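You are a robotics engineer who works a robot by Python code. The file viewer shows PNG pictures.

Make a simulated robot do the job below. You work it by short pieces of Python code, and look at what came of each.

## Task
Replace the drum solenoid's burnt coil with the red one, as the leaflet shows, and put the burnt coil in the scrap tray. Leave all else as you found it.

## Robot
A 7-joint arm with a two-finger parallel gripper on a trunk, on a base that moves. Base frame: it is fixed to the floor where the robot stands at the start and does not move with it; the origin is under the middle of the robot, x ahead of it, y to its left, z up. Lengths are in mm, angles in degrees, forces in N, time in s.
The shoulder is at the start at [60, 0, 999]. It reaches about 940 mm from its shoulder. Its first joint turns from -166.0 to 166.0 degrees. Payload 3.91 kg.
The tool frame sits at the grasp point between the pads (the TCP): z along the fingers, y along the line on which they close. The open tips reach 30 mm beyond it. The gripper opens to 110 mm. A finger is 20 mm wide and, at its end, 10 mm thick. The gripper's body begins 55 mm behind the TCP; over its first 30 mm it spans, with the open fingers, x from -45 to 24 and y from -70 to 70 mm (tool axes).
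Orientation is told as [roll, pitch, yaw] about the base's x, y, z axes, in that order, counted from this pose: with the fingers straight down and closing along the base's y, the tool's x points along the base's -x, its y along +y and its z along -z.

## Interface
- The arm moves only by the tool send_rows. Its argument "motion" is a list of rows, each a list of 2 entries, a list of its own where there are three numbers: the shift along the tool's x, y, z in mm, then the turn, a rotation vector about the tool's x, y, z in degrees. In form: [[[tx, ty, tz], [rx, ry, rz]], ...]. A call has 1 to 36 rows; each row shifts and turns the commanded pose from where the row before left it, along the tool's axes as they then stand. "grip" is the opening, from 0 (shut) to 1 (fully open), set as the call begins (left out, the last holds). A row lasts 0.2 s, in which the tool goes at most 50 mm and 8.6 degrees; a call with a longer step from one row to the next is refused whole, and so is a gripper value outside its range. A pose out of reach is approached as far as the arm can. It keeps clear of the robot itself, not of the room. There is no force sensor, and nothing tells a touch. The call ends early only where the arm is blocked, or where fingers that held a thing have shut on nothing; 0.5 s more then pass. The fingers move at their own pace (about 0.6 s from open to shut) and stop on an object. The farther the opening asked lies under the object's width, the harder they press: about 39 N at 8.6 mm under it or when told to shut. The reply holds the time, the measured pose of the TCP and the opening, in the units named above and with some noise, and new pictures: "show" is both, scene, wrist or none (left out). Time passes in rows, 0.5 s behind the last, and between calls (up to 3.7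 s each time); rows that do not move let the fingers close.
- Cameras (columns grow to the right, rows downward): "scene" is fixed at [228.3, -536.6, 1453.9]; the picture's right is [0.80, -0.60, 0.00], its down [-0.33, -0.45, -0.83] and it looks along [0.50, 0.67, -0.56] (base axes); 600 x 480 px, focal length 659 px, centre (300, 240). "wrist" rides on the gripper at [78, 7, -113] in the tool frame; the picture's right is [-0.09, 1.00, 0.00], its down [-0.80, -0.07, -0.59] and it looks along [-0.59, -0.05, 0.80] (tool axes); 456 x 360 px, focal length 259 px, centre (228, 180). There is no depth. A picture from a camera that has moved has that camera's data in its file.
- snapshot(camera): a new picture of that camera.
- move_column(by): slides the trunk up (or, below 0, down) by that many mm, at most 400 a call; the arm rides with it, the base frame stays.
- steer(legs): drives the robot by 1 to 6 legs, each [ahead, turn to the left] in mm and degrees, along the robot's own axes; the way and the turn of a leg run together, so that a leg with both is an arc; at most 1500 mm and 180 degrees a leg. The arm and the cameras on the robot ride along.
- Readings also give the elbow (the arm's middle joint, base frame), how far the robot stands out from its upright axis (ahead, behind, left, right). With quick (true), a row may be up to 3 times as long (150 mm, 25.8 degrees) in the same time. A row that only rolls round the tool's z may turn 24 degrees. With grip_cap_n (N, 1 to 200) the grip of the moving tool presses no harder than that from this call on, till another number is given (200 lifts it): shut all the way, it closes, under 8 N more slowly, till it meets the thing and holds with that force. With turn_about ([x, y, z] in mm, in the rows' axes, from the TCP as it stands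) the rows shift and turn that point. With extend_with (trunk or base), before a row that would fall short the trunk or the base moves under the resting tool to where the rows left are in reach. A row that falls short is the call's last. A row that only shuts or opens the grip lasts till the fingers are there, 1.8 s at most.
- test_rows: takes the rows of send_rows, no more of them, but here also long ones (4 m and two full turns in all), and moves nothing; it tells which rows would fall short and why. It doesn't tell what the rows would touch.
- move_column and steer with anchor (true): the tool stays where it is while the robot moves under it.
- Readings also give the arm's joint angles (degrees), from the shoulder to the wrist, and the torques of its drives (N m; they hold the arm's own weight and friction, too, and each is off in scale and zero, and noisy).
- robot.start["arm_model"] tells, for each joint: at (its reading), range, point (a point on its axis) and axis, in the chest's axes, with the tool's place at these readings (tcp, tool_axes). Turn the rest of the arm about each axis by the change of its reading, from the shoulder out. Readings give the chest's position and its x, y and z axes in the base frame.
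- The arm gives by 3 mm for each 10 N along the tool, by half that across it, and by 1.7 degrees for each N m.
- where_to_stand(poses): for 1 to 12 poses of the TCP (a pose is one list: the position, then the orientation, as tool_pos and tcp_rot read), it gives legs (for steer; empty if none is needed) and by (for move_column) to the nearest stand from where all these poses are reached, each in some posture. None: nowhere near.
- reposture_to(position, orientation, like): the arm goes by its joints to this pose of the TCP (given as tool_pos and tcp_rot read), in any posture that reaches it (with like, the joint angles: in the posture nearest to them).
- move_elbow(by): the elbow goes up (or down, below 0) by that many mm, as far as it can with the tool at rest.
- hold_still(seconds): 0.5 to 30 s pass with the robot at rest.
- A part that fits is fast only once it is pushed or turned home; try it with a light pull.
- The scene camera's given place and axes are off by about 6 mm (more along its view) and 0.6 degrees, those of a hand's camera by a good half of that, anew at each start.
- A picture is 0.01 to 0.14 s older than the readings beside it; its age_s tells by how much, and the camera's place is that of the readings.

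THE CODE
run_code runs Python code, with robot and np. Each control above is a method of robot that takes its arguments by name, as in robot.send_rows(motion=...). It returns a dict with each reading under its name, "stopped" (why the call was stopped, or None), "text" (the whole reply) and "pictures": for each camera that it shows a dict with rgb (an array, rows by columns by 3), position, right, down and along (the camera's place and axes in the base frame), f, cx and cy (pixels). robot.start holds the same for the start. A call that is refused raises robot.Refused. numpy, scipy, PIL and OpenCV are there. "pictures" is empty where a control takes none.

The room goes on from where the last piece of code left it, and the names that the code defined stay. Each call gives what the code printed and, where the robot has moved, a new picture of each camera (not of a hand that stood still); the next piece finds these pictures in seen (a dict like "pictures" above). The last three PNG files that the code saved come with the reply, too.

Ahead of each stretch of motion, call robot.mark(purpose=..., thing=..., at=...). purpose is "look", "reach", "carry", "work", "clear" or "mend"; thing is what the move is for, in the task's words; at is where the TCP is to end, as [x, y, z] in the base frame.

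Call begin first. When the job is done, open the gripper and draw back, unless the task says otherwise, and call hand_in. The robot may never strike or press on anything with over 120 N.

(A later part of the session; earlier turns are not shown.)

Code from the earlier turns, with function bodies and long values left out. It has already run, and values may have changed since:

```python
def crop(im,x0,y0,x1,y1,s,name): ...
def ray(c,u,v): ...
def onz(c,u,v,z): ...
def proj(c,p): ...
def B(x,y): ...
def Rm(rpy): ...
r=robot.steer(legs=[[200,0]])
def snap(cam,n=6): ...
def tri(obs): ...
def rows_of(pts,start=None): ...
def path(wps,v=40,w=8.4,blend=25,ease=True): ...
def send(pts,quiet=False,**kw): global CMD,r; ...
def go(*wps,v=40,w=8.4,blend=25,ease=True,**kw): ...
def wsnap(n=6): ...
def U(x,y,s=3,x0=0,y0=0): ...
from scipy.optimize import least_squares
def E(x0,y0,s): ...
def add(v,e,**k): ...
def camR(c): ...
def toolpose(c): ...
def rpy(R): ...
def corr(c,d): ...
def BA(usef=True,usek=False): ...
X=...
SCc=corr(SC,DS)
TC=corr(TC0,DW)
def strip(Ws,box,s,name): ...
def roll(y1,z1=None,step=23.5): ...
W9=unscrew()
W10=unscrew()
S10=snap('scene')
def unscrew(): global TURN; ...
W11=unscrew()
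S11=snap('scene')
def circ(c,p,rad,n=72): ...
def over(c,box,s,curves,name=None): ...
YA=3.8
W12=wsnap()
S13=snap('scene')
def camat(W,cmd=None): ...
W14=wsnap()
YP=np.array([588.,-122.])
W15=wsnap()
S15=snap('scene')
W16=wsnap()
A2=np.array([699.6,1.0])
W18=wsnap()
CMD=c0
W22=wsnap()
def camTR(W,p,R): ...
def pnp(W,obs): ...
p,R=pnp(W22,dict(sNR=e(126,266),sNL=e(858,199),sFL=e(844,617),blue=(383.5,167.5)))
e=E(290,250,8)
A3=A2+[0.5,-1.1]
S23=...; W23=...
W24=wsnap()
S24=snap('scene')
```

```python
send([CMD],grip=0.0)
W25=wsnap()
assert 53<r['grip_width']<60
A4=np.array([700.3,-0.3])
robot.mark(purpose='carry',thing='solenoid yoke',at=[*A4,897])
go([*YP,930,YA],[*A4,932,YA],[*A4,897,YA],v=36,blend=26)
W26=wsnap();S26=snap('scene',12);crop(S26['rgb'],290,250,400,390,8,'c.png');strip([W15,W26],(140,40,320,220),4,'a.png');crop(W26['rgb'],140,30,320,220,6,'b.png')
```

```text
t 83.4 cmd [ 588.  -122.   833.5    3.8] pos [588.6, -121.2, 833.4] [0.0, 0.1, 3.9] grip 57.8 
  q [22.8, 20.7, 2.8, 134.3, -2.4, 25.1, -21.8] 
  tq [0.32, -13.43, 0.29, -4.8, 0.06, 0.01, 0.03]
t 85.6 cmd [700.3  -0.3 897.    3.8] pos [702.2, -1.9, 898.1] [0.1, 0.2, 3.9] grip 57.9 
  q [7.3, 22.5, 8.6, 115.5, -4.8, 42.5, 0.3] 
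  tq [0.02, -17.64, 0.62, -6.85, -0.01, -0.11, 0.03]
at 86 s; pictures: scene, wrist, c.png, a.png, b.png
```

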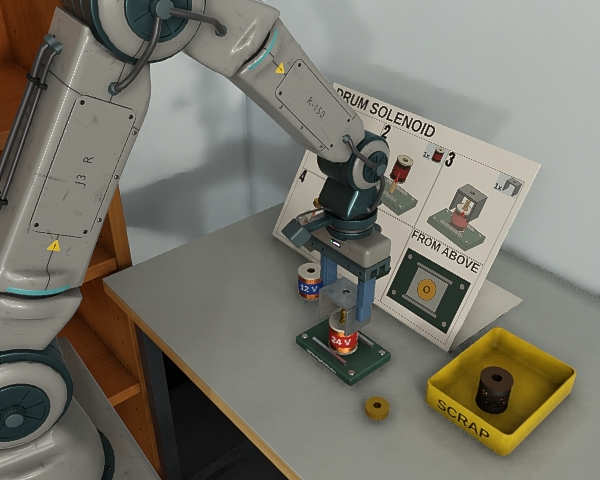

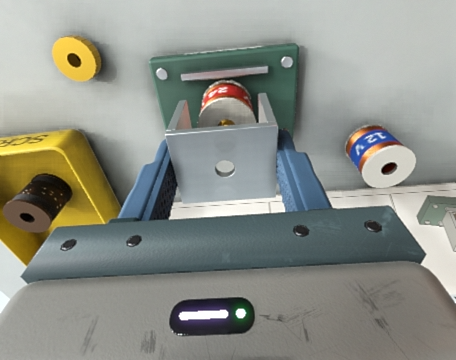

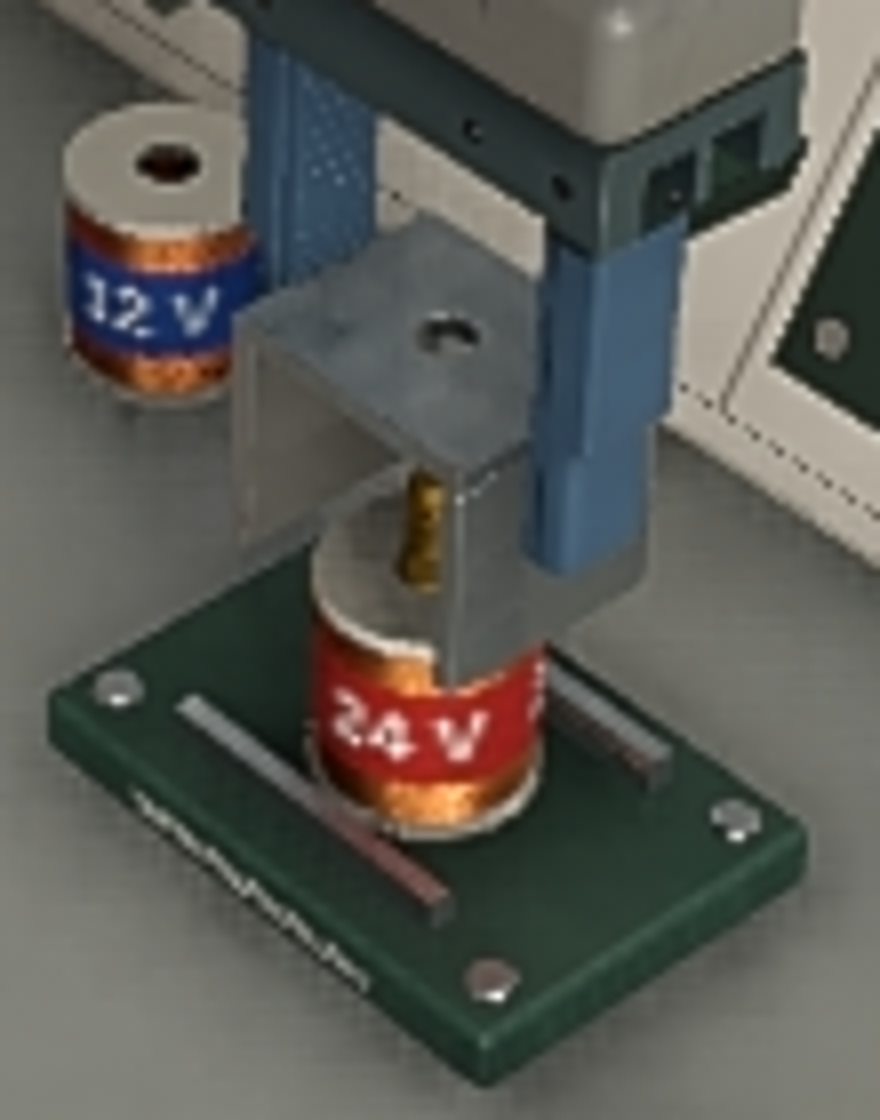

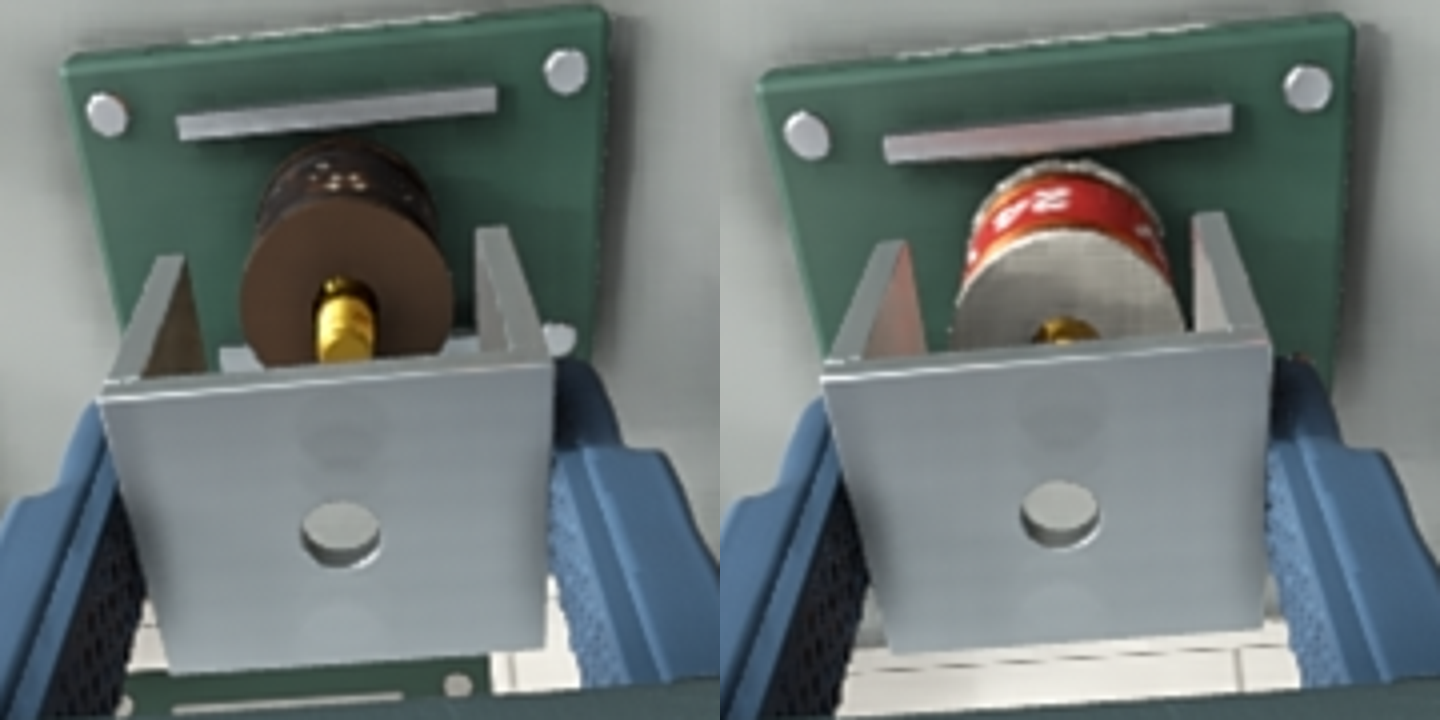

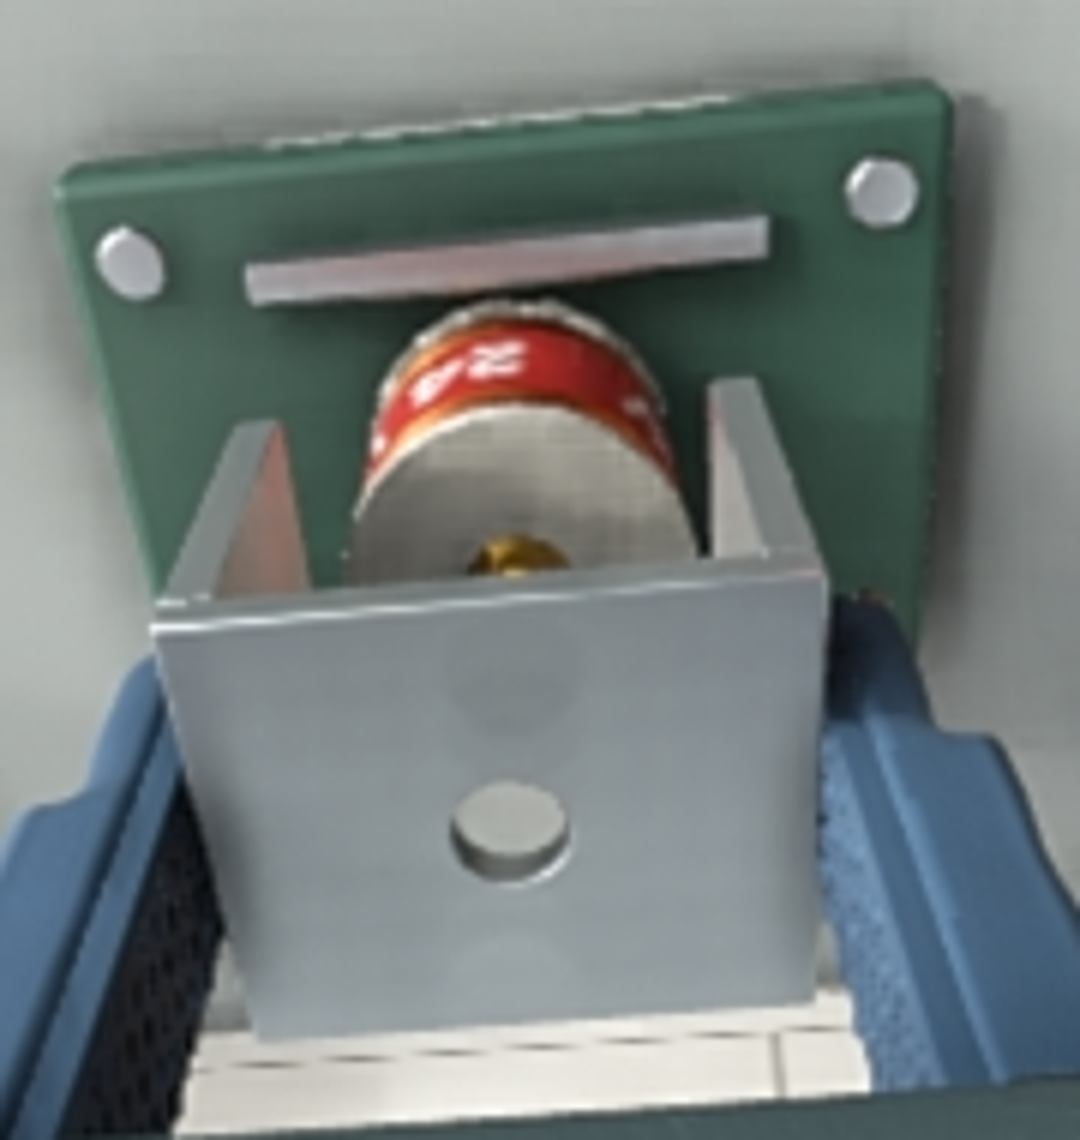

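```python
e=E(140,30,6)
def darkc(W,u,v,rad=8,th=None):
    u=int(u);v=int(v);g=W['rgb'][v-rad:v+rad+1,u-rad:u+rad+1].astype(float)[...,1]
    hi=np.percentile(g,85);lo=np.percentile(g,10);w=np.clip((hi-g)/(hi-lo)*1.5-.25,0,1);yy,xx=np.mgrid[-rad:rad+1,-rad:rad+1]
    return (u+.5+(w*xx).sum()/w.sum(),v+.5+(w*yy).sum()/w.sum())
b=darkc(W26,389,169,9);print(b)
p,R=pnp(W26,dict(sNR=e(130,263),sNL=e(882,192),blue=b));print(p,rpy(R))
cs=[e(152,632),e(827,573),e(815,1001),e(258,1041)]
for zt in(1,2,3,4):
    h=onz(TC,*e(510,832),zt);q=np.array([onz(TC,*c,zt) for c in cs]);print(zt,h,p+R@h,'corners',p+R@q.mean(0),np.linalg.norm(q-np.roll(q,-1,0),axis=1),np.degrees(np.arctan2(*(q[1]-q[0]+q[2]-q[3])[:2])))
e4=E(140,40,4);print('old',onz(TC,*e4(341,536),2),np.linalg.norm(onz(TC,*e4(100,402),2)-onz(TC,*e4(554,363),2)))
e=E(290,250,8)
for z in (894,895,896):print(onz(SCc,*e(448,335),z))
```

```text
(np.float64(389.0200664925196), np.float64(168.44716219425314))
res [ 0.14 -0.07 -0.13 -0.08 -0.01  0.06] d [-0.94 -0.05 -0.87  0.01  0.01 -0.02]
[700.33  -1.26 896.61] [0.11 0.21 3.88]
1 [3.53 0.33 1.  ] [696.78  -1.17 895.62] corners [696.79  -0.99 895.62] [55.28 45.24 55.22 45.2 ] 0.2870905467911635
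2 [2.86 0.26 2.  ] [697.45  -1.19 894.62] corners [697.47  -1.02 894.62] [55.76 45.63 55.7  45.59] 0.2870905467911753
3 [2.19 0.19 3.  ] [698.12  -1.22 893.62] corners [698.14  -1.04 893.62] [56.24 46.02 56.17 45.98] 0.287090546791165
4 [1.52 0.11 4.  ] [698.79  -1.24 892.61] corners [698.81  -1.06 892.61] [56.72 46.41 56.65 46.37] 0.2870905467911694
old [-0.69  0.06  2.  ] 56.998786943255546
[698.03  -3.51 894.  ]
[697.18  -4.47 895.  ]
[696.33  -5.42 896.  ]
at 86 s; pictures: none, as the robot has not moved
```

```python
A5=A4+[0.15,1.5]
robot.mark(purpose='carry',thing='solenoid yoke',at=[*A5,847.3])
send([[*A5,z,3.5] for z in (894,885,876,870,866,862,858)])
W27=wsnap();S27=snap('scene');crop(S27['rgb'],290,250,400,390,8,'c.png');strip([W26,W27],(140,40,320,220),4,'a.png')
```

```text
t 87.3 cmd [700.45   1.2  858.     3.5 ] pos [700.6, -0.4, 857.9] [0.1, 0.2, 3.9] grip 57.9 
  q [6.4, 26.6, 7.8, 117.0, -5.8, 36.9, 1.4] 
  tq [-0.15, -17.95, 0.61, -6.09, 0.03, -0.1, 0.08]
at 87 s; pictures: scene, wrist, c.png, a.png
```

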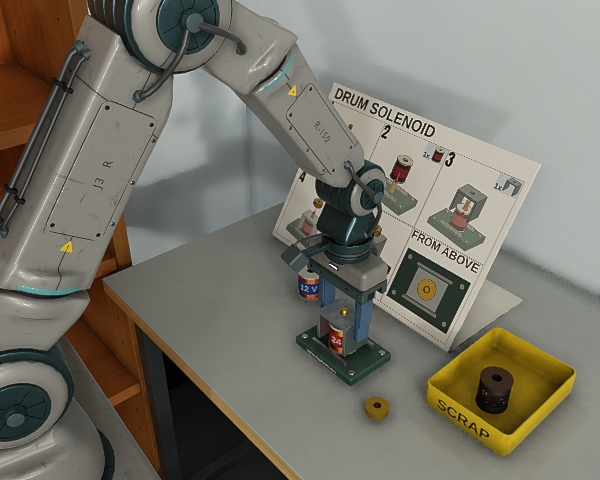

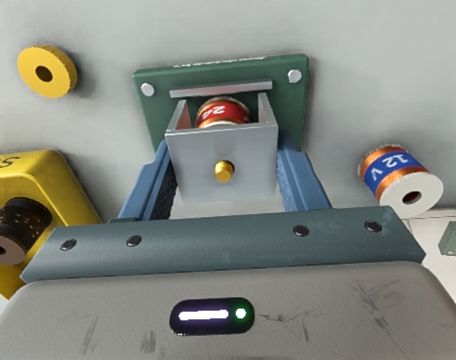

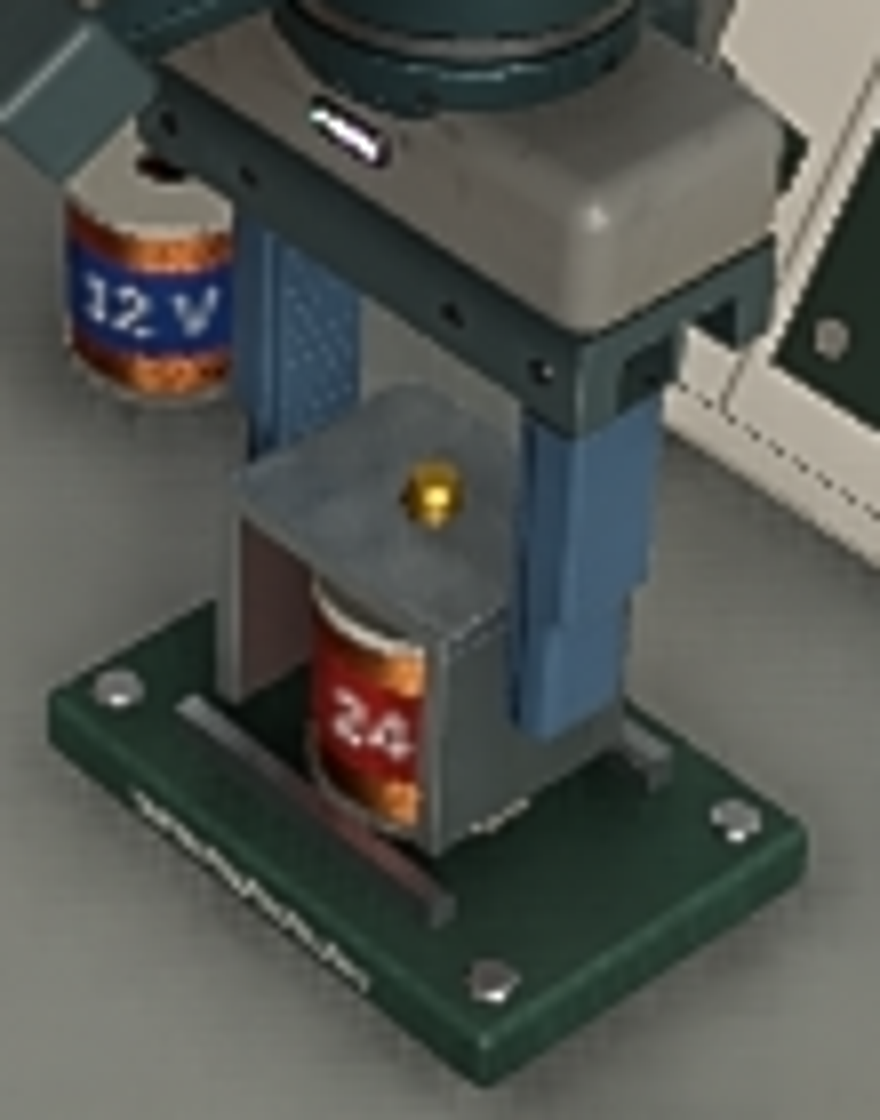

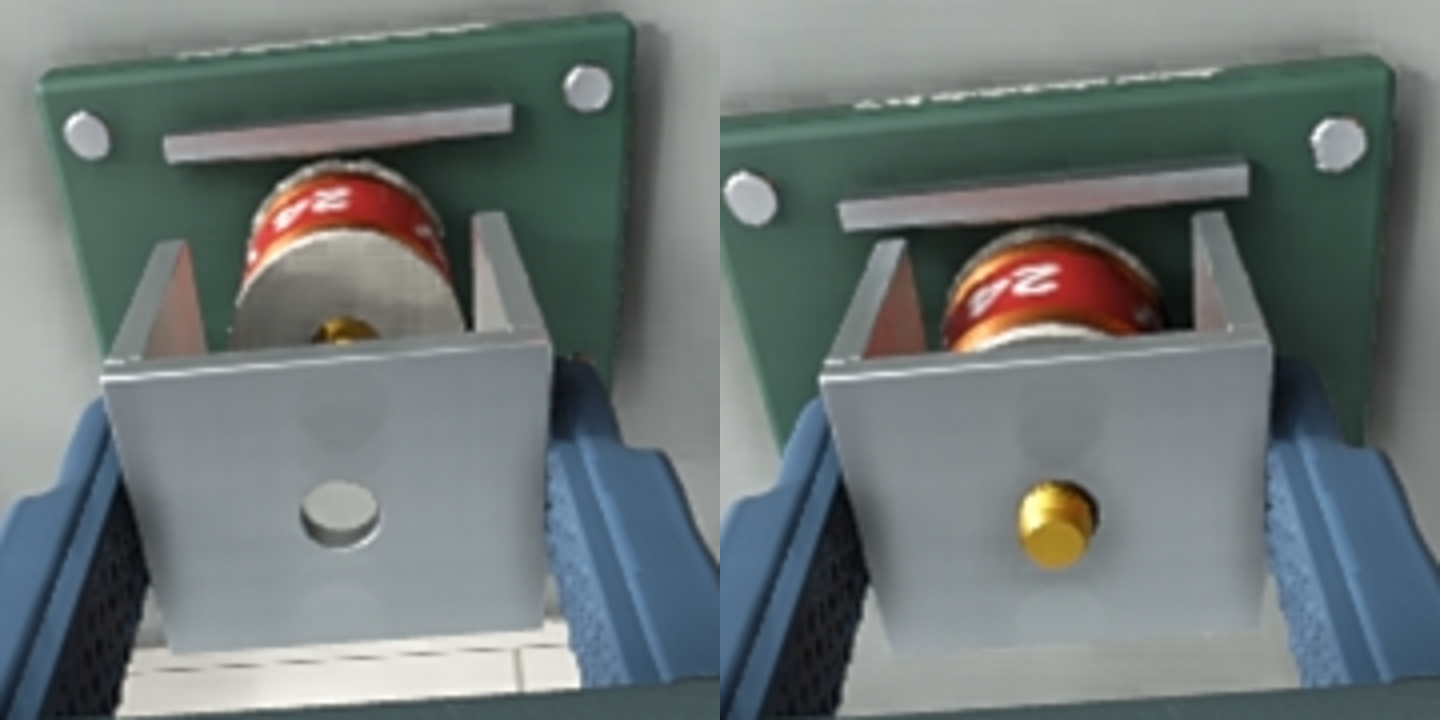

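```python
A5=A5+[0,-0.4]
send([[*A5,z,3.5] for z in (854,850,847)])
W28=wsnap();S28=snap('scene');strip([S13,S28],(290,290,400,390),6,'c.png');strip([W14,W28],(140,40,320,220),4,'a.png')
# where the nut lies
e=E(140,30,6)
n26=darkc(W26,74,60,9);n22=darkc(W22,76,61,9);print(n26,n22)
print(onz(camTR(W26,p,R),*n26,794.5))
p2,R2=pnp(W22,dict(sNR=e(126,266),sNL=e(858,199),sFL=e(844,617),blue=darkc(W22,383,167,9)));print(onz(camTR(W22,p2,R2),*n22,794.5))
print(onz(SCc,*darkc(S28,377,405,4),794.5))
```

```text
t 88.2 cmd [700.45   0.8  847.     3.5 ] pos [699.6, 0.6, 849.2] [0.0, 0.1, 3.9] grip 57.9 
  q [6.3, 27.7, 7.6, 117.3, -6.0, 35.4, 1.6] 
  tq [0.67, -15.8, 0.4, -4.56, 0.0, 0.24, 0.0]
(np.float64(74.21993226683303), np.float64(60.28334298828038)) (np.float64(75.95436786215187), np.float64(61.01379983971148))
[ 660.62 -117.97  794.5 ]
res [ 0.15 -0.04 -0.36 -0.33  0.24  0.46 -0.05 -0.05] d [-0.28 -0.64 -0.16 -0.01 -0.02  0.03]
[ 660.47 -118.24  794.5 ]
[ 660.04 -118.18  794.5 ]
at 88 s; pictures: scene, wrist, c.png, a.png
```

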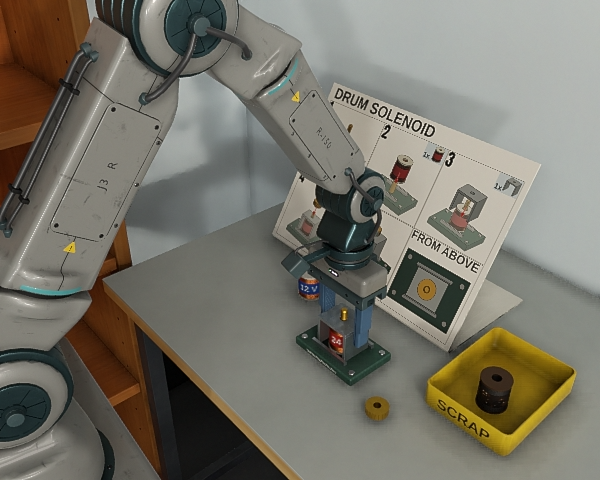

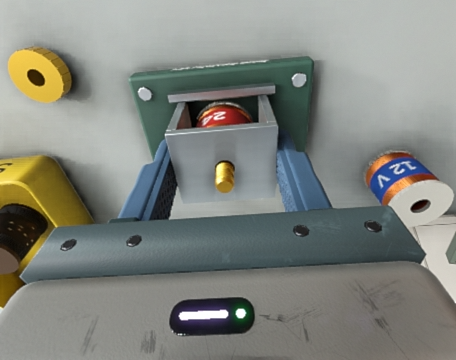

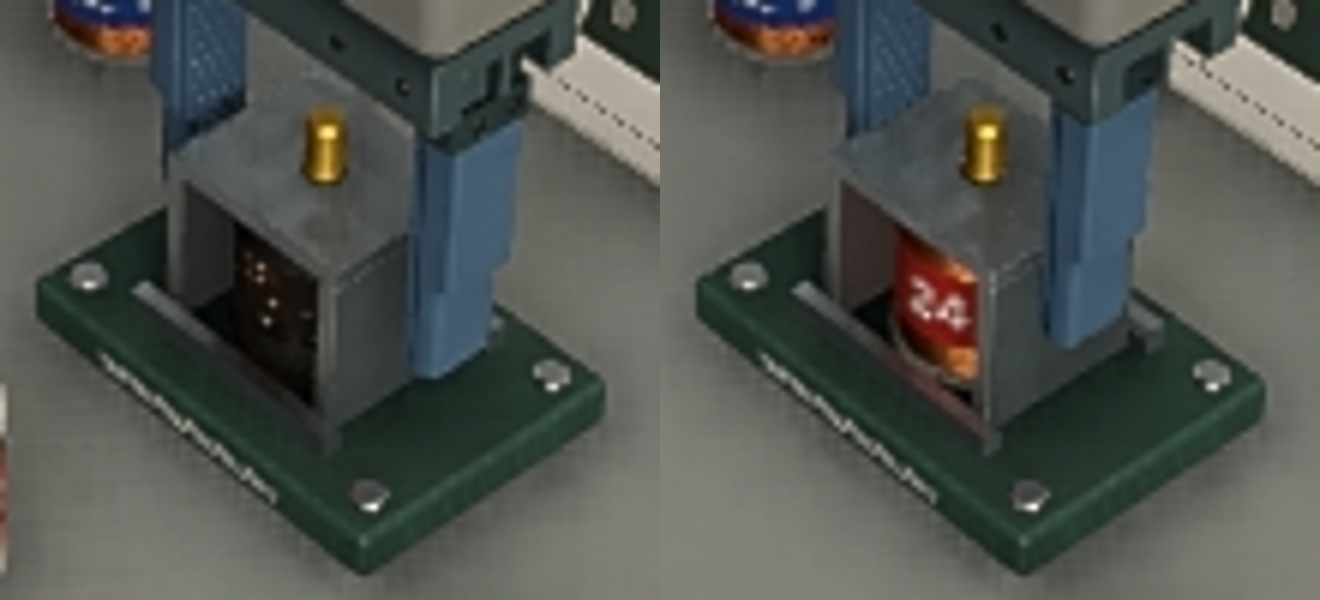

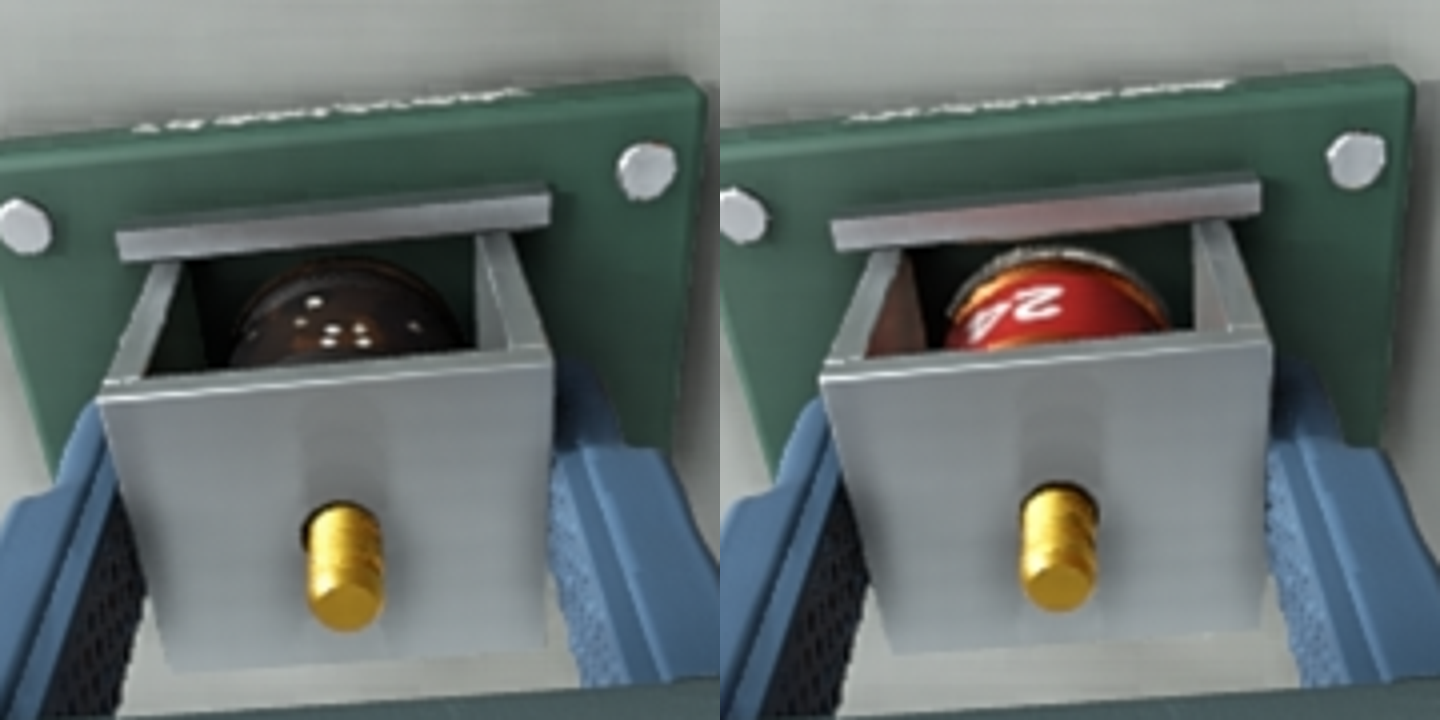

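```python
N2=np.array([660.4,-117.6])
robot.mark(purpose='reach',thing='solenoid nut',at=[*N2,813.5])
send([CMD]+path([[*A5,915,3.5],[*N2,905,76],[*N2,813.5,93.6]],v=35,blend=28),grip=0.64)
W29=wsnap();strip([W12,W29],(170,100,280,210),6,'a.png')
for W in (W12,W29):
    u=darkc(W,225,158,11);print(u,onz(TC,*u,19.2))
```

```text
t 91.9 cmd [ 660.4 -117.6  813.5   93.6] pos [660.2, -118.8, 814.7] [0.0, 0.0, 93.6] grip 70.9 
  q [34.4, 31.4, 21.4, 122.5, -22.5, 29.8, -89.7] 
  tq [-0.13, -16.07, 1.43, -5.04, -0.06, 0.03, 0.1]
(np.float64(225.37735296726692), np.float64(157.95244389248649)) [-0.92 -0.01 19.2 ]
(np.float64(223.52052542429175), np.float64(154.56745491381315)) [ 1.56 -0.9  19.2 ]
at 92 s; pictures: scene, wrist, a.png
```

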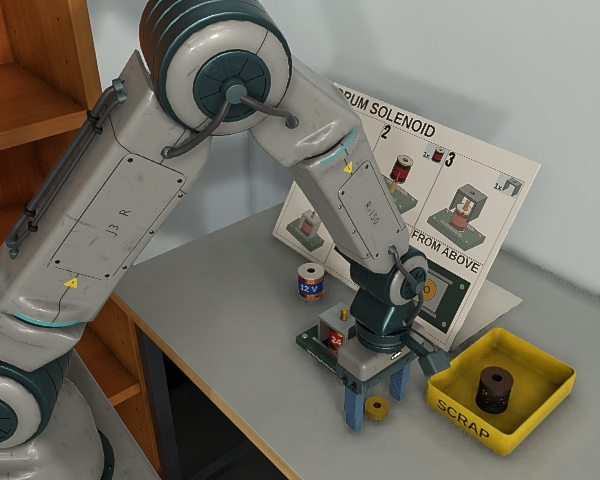

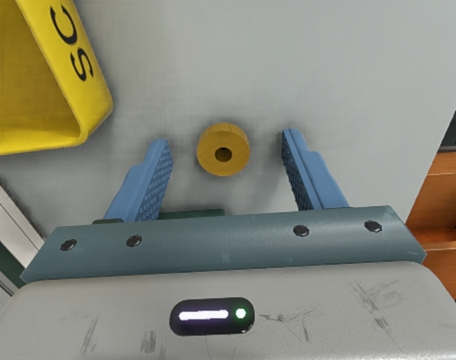

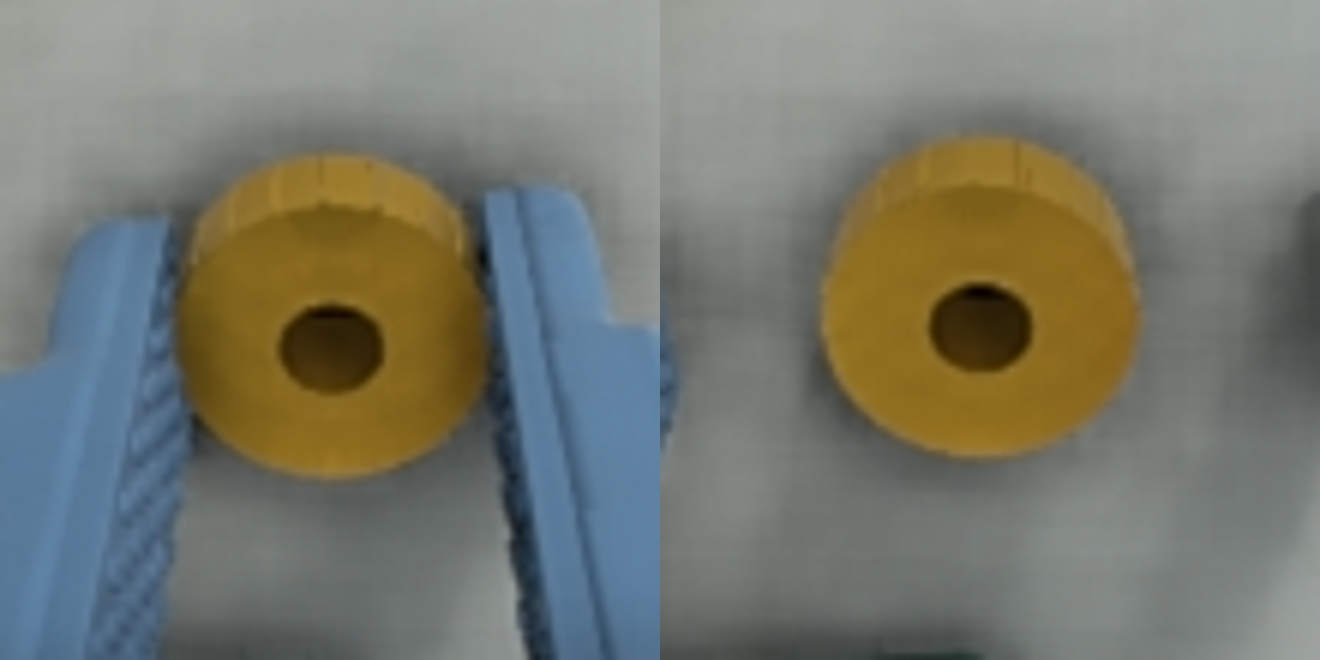

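```python
N3=N2+[0.9,-1.1]
send([[*N3,812.3,93.6]],grip=0.37,quiet=True)
send([CMD],grip=0.0)
W30=wsnap();u=darkc(W30,225,158,11);print(u,onz(TC,*u,19.2))
assert 28<r['grip_width']<33
A6=np.array([699.6,0.7])
robot.mark(purpose='carry',thing='solenoid nut',at=[*A6,896])
go([*N3,905,116],[*A6,912,178],[*A6,896,182],v=35,blend=28)
W31=wsnap();S31=snap('scene',12);strip([S11,S31],(310,270,380,370),8,'c.png');strip([W11,W31],(140,30,320,210),4,'a.png');crop(W31['rgb'],140,30,320,220,6,'b.png')
```

```text
t 93.2 cmd [ 661.3 -118.7  812.3   93.6] pos [661.3, -118.5, 812.8] [0.1, 0.0, 93.6] grip 30.8 
  q [34.3, 31.7, 21.2, 122.4, -22.6, 29.7, -89.7] 
  tq [0.26, -16.94, 1.68, -4.97, 0.01, -0.15, 0.06]
(np.float64(225.39768262923798), np.float64(156.66706183693603)) [-0.01  0.09 19.2 ]
t 96.1 cmd [699.6   0.7 896.  182. ] pos [698.7, 1.4, 895.8] [-0.2, 0.1, -178.1] grip 30.8 
  q [39.4, 30.5, 49.1, 116.2, -31.4, 47.0, -153.9] 
  tq [-0.27, -15.25, 3.71, -6.3, 0.11, -0.01, 0.11]
at 96 s; pictures: scene, wrist, c.png, a.png, b.png
```

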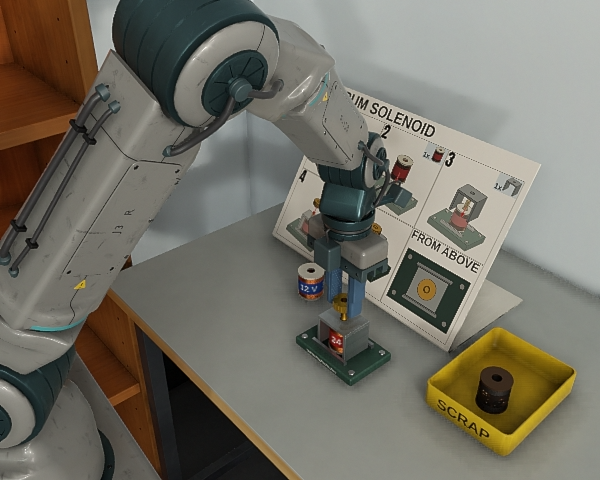

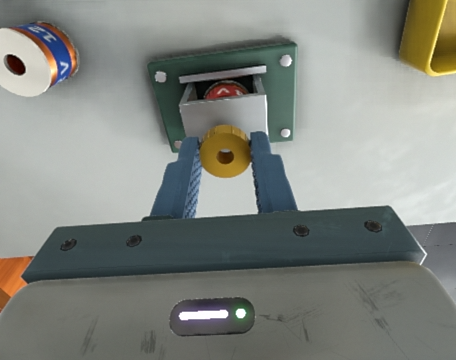

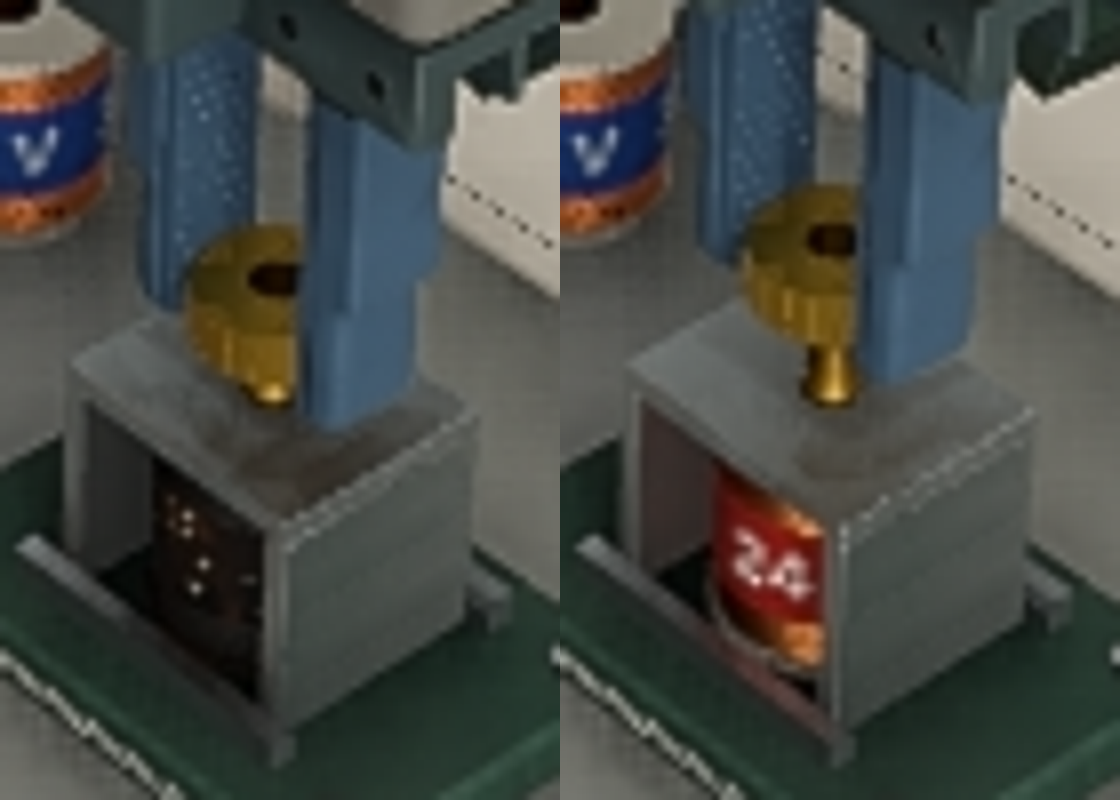

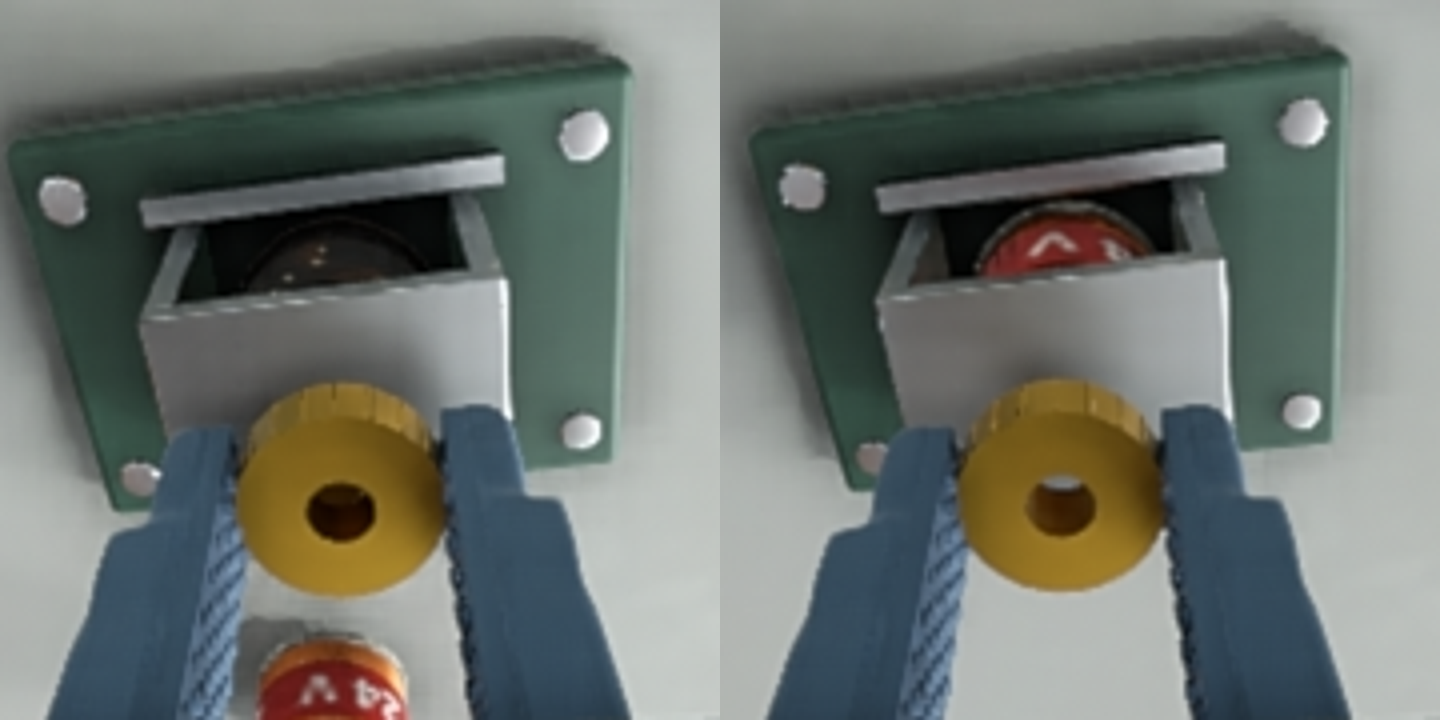

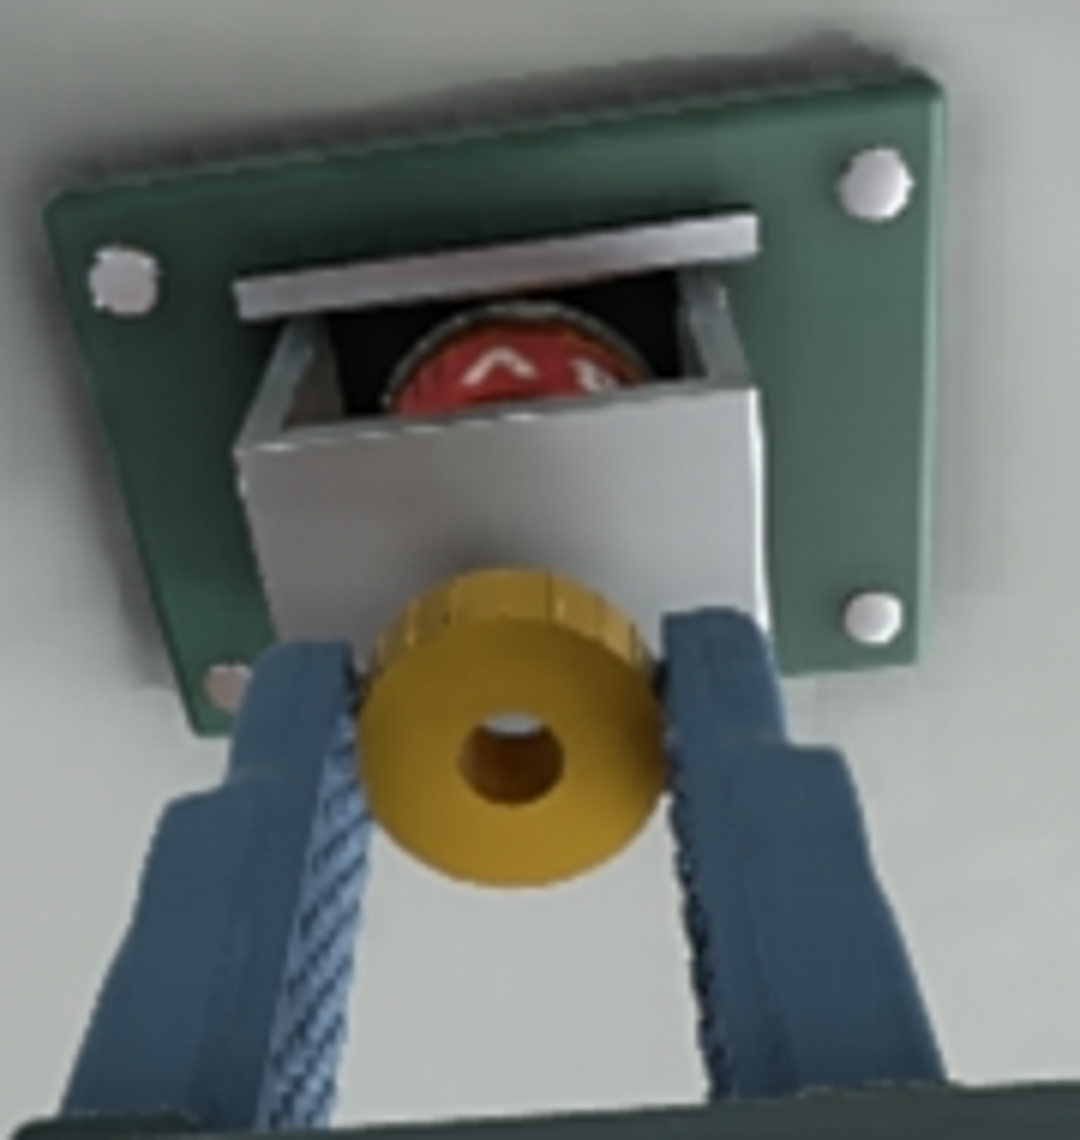

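```python
def brightc(W,u,v,rad=9):
    u=int(u);v=int(v);g=W['rgb'][v-rad:v+rad+1,u-rad:u+rad+1].astype(float)[...,0]
    hi=np.percentile(g,88);lo=np.percentile(g,30);w=np.clip((g-lo)/(hi-lo)*2-.5,0,1);yy,xx=np.mgrid[-rad:rad+1,-rad:rad+1];w*=(xx**2+yy**2<=rad**2)
    return (u+.5+(w*xx).sum()/w.sum(),v+.5+(w*yy).sum()/w.sum())
e4=E(140,30,4)
for W,pts_,nu in ((W10,None,(225.4,158)),(W11,[(64,200),(584,135),(582,431)],(225.4,158)),(W31,[(83,187),(584,123),(582,411)],(225.4,156.7))):
    if pts_ is None: pts_=[(60,204),(594,136),(590,436)]
    ob={k:brightc(W,*e4(*q),8) for k,q in zip(('sFL','sFR','sNR'),pts_)}
    p,R=pnp(W,ob);h=onz(TC,*nu,19.2);print(p,rpy(R),'nut top',p+R@h)
e=E(310,270,8)
print(onz(SCc,*e(277,279),866.7),onz(SCc,*e(834-560,239),876.6))
```

```text
res [ 0.12 -0.06  0.07  0.07 -0.16 -0.03] d [-0.25 -0.85 -0.76  0.02 -0.   -0.04]
[698.9    0.52 881.09] [   0.02   -0.3  -177.74] nut top [697.85   0.47 861.9 ]
res [ 0.06  0.34  0.27 -0.14 -0.33 -0.25] d [-0.26 -0.77 -0.75 -0.02  0.02  0.04]
[699.25   0.21 885.61] [   0.28    0.02 -177.86] nut top [698.31   0.08 866.41]
res [-0.01  0.11  0.1  -0.08 -0.14 -0.12] d [ 0.97  0.35 -0.51 -0.02  0.02  0.02]
[699.07   1.11 895.13] [  -0.22    0.12 -178.08] nut top [699.07   1.1  875.93]
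[700.59   1.09 866.7 ] [699.19   0.74 876.6 ]
at 96 s; pictures: none, as the robot has not moved
```

```python
A7=A6+[0,-0.8]
robot.mark(purpose='carry',thing='solenoid nut',at=[*A7,882.5])
send([[*A7,z,182] for z in (895,893,890.5,887.5,884.5,882.5)])
W32=wsnap();S32=snap('scene');strip([S10,S32],(310,280,380,370),8,'c.png');strip([W10,W11,W32],(210,143,240,173),14,'a.png')
def nutz(W,keys=('sFL','sFR','sNR')):
    c=camat(W,[*W['r']['tool_pos'],W['r']['tcp_rot'][2]]);ob={}
    for k in keys:
        u=proj(c,X[k]);u=brightc(W,*u,8);ob[k]=brightc(W,*u,8)
    p,R=pnp(W,ob);print('tool',p,rpy(R));return p
nutz(W32)
```

```text
t 97.5 cmd [699.6  -0.1 882.5 182. ] pos [698.7, -0.5, 882.2] [-0.1, 0.0, -178.1] grip 30.8 
  q [38.4, 31.7, 47.9, 116.6, -32.8, 45.7, -152.8] 
  tq [1.28, -14.03, 2.81, -5.15, -0.1, -0.03, 0.02]
res [-0.16  0.03  0.3   0.01 -0.26 -0.09] d [ 1.01  1.09  0.4  -0.02  0.03 -0.02]
tool [699.35   0.59 883.39] [  -0.12    0.03 -178.12]
at 98 s; pictures: scene, wrist, c.png, a.png
```

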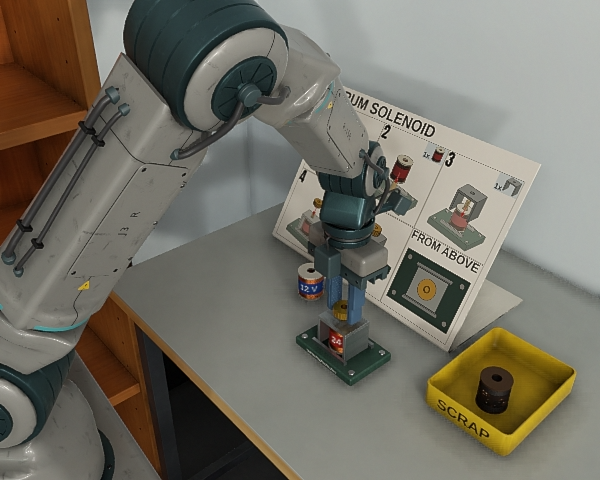

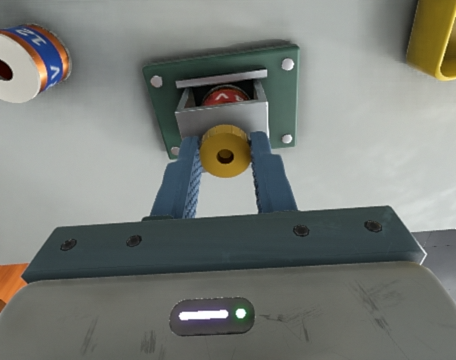

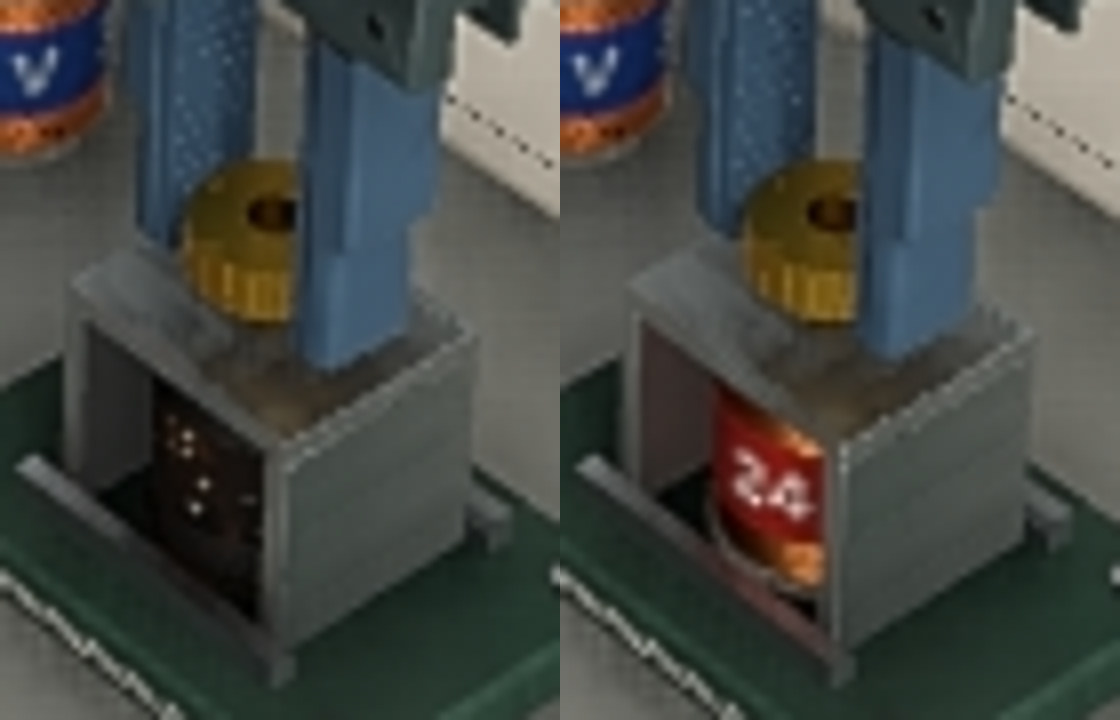

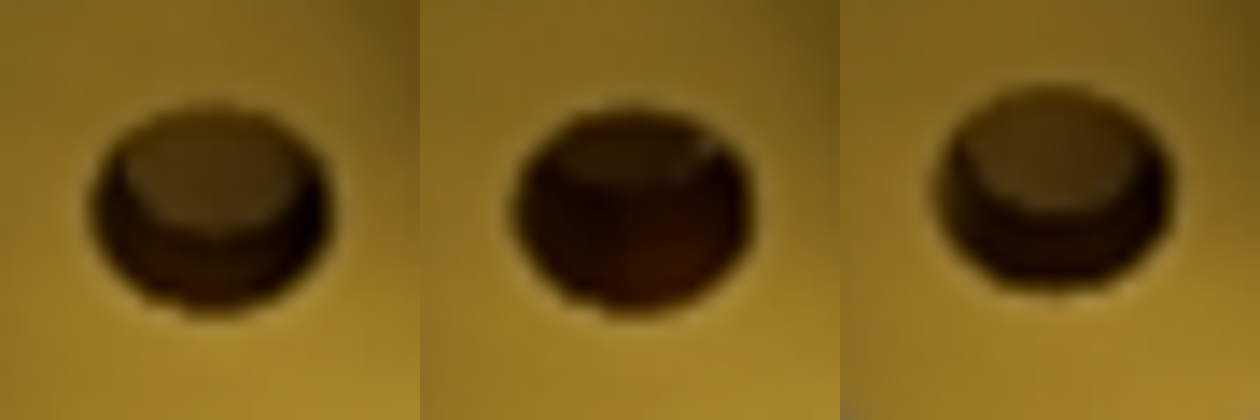

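```python
robot.mark(purpose='work',thing='solenoid nut',at=[*A7,880])
send(roll(-178,880));IN=360
W33=wsnap();S33=snap('scene');strip([S32,S33],(310,280,380,370),8,'c.png');strip([W9,W32,W33],(210,143,240,173),14,'a.png');nutz(W33)
```

```text
t 101.4 cmd [ 699.6   -0.1  880.  -178. ] pos [699.5, 0.1, 882.0] [-0.1, 0.1, -177.6] grip 30.8 
  q [-31.2, 28.6, -38.4, 116.7, 25.8, 43.1, 154.7] 
  tq [0.94, -13.56, -3.73, -4.79, -0.36, -0.03, 0.03]
res [-0.03 -0.06  0.26  0.01 -0.28  0.02] d [ 0.69  0.06  0.11  0.    0.02 -0.05]
tool [699.42   0.44 881.93] [  -0.1     0.12 -177.65]
at 101 s; pictures: scene, wrist, c.png, a.png
```

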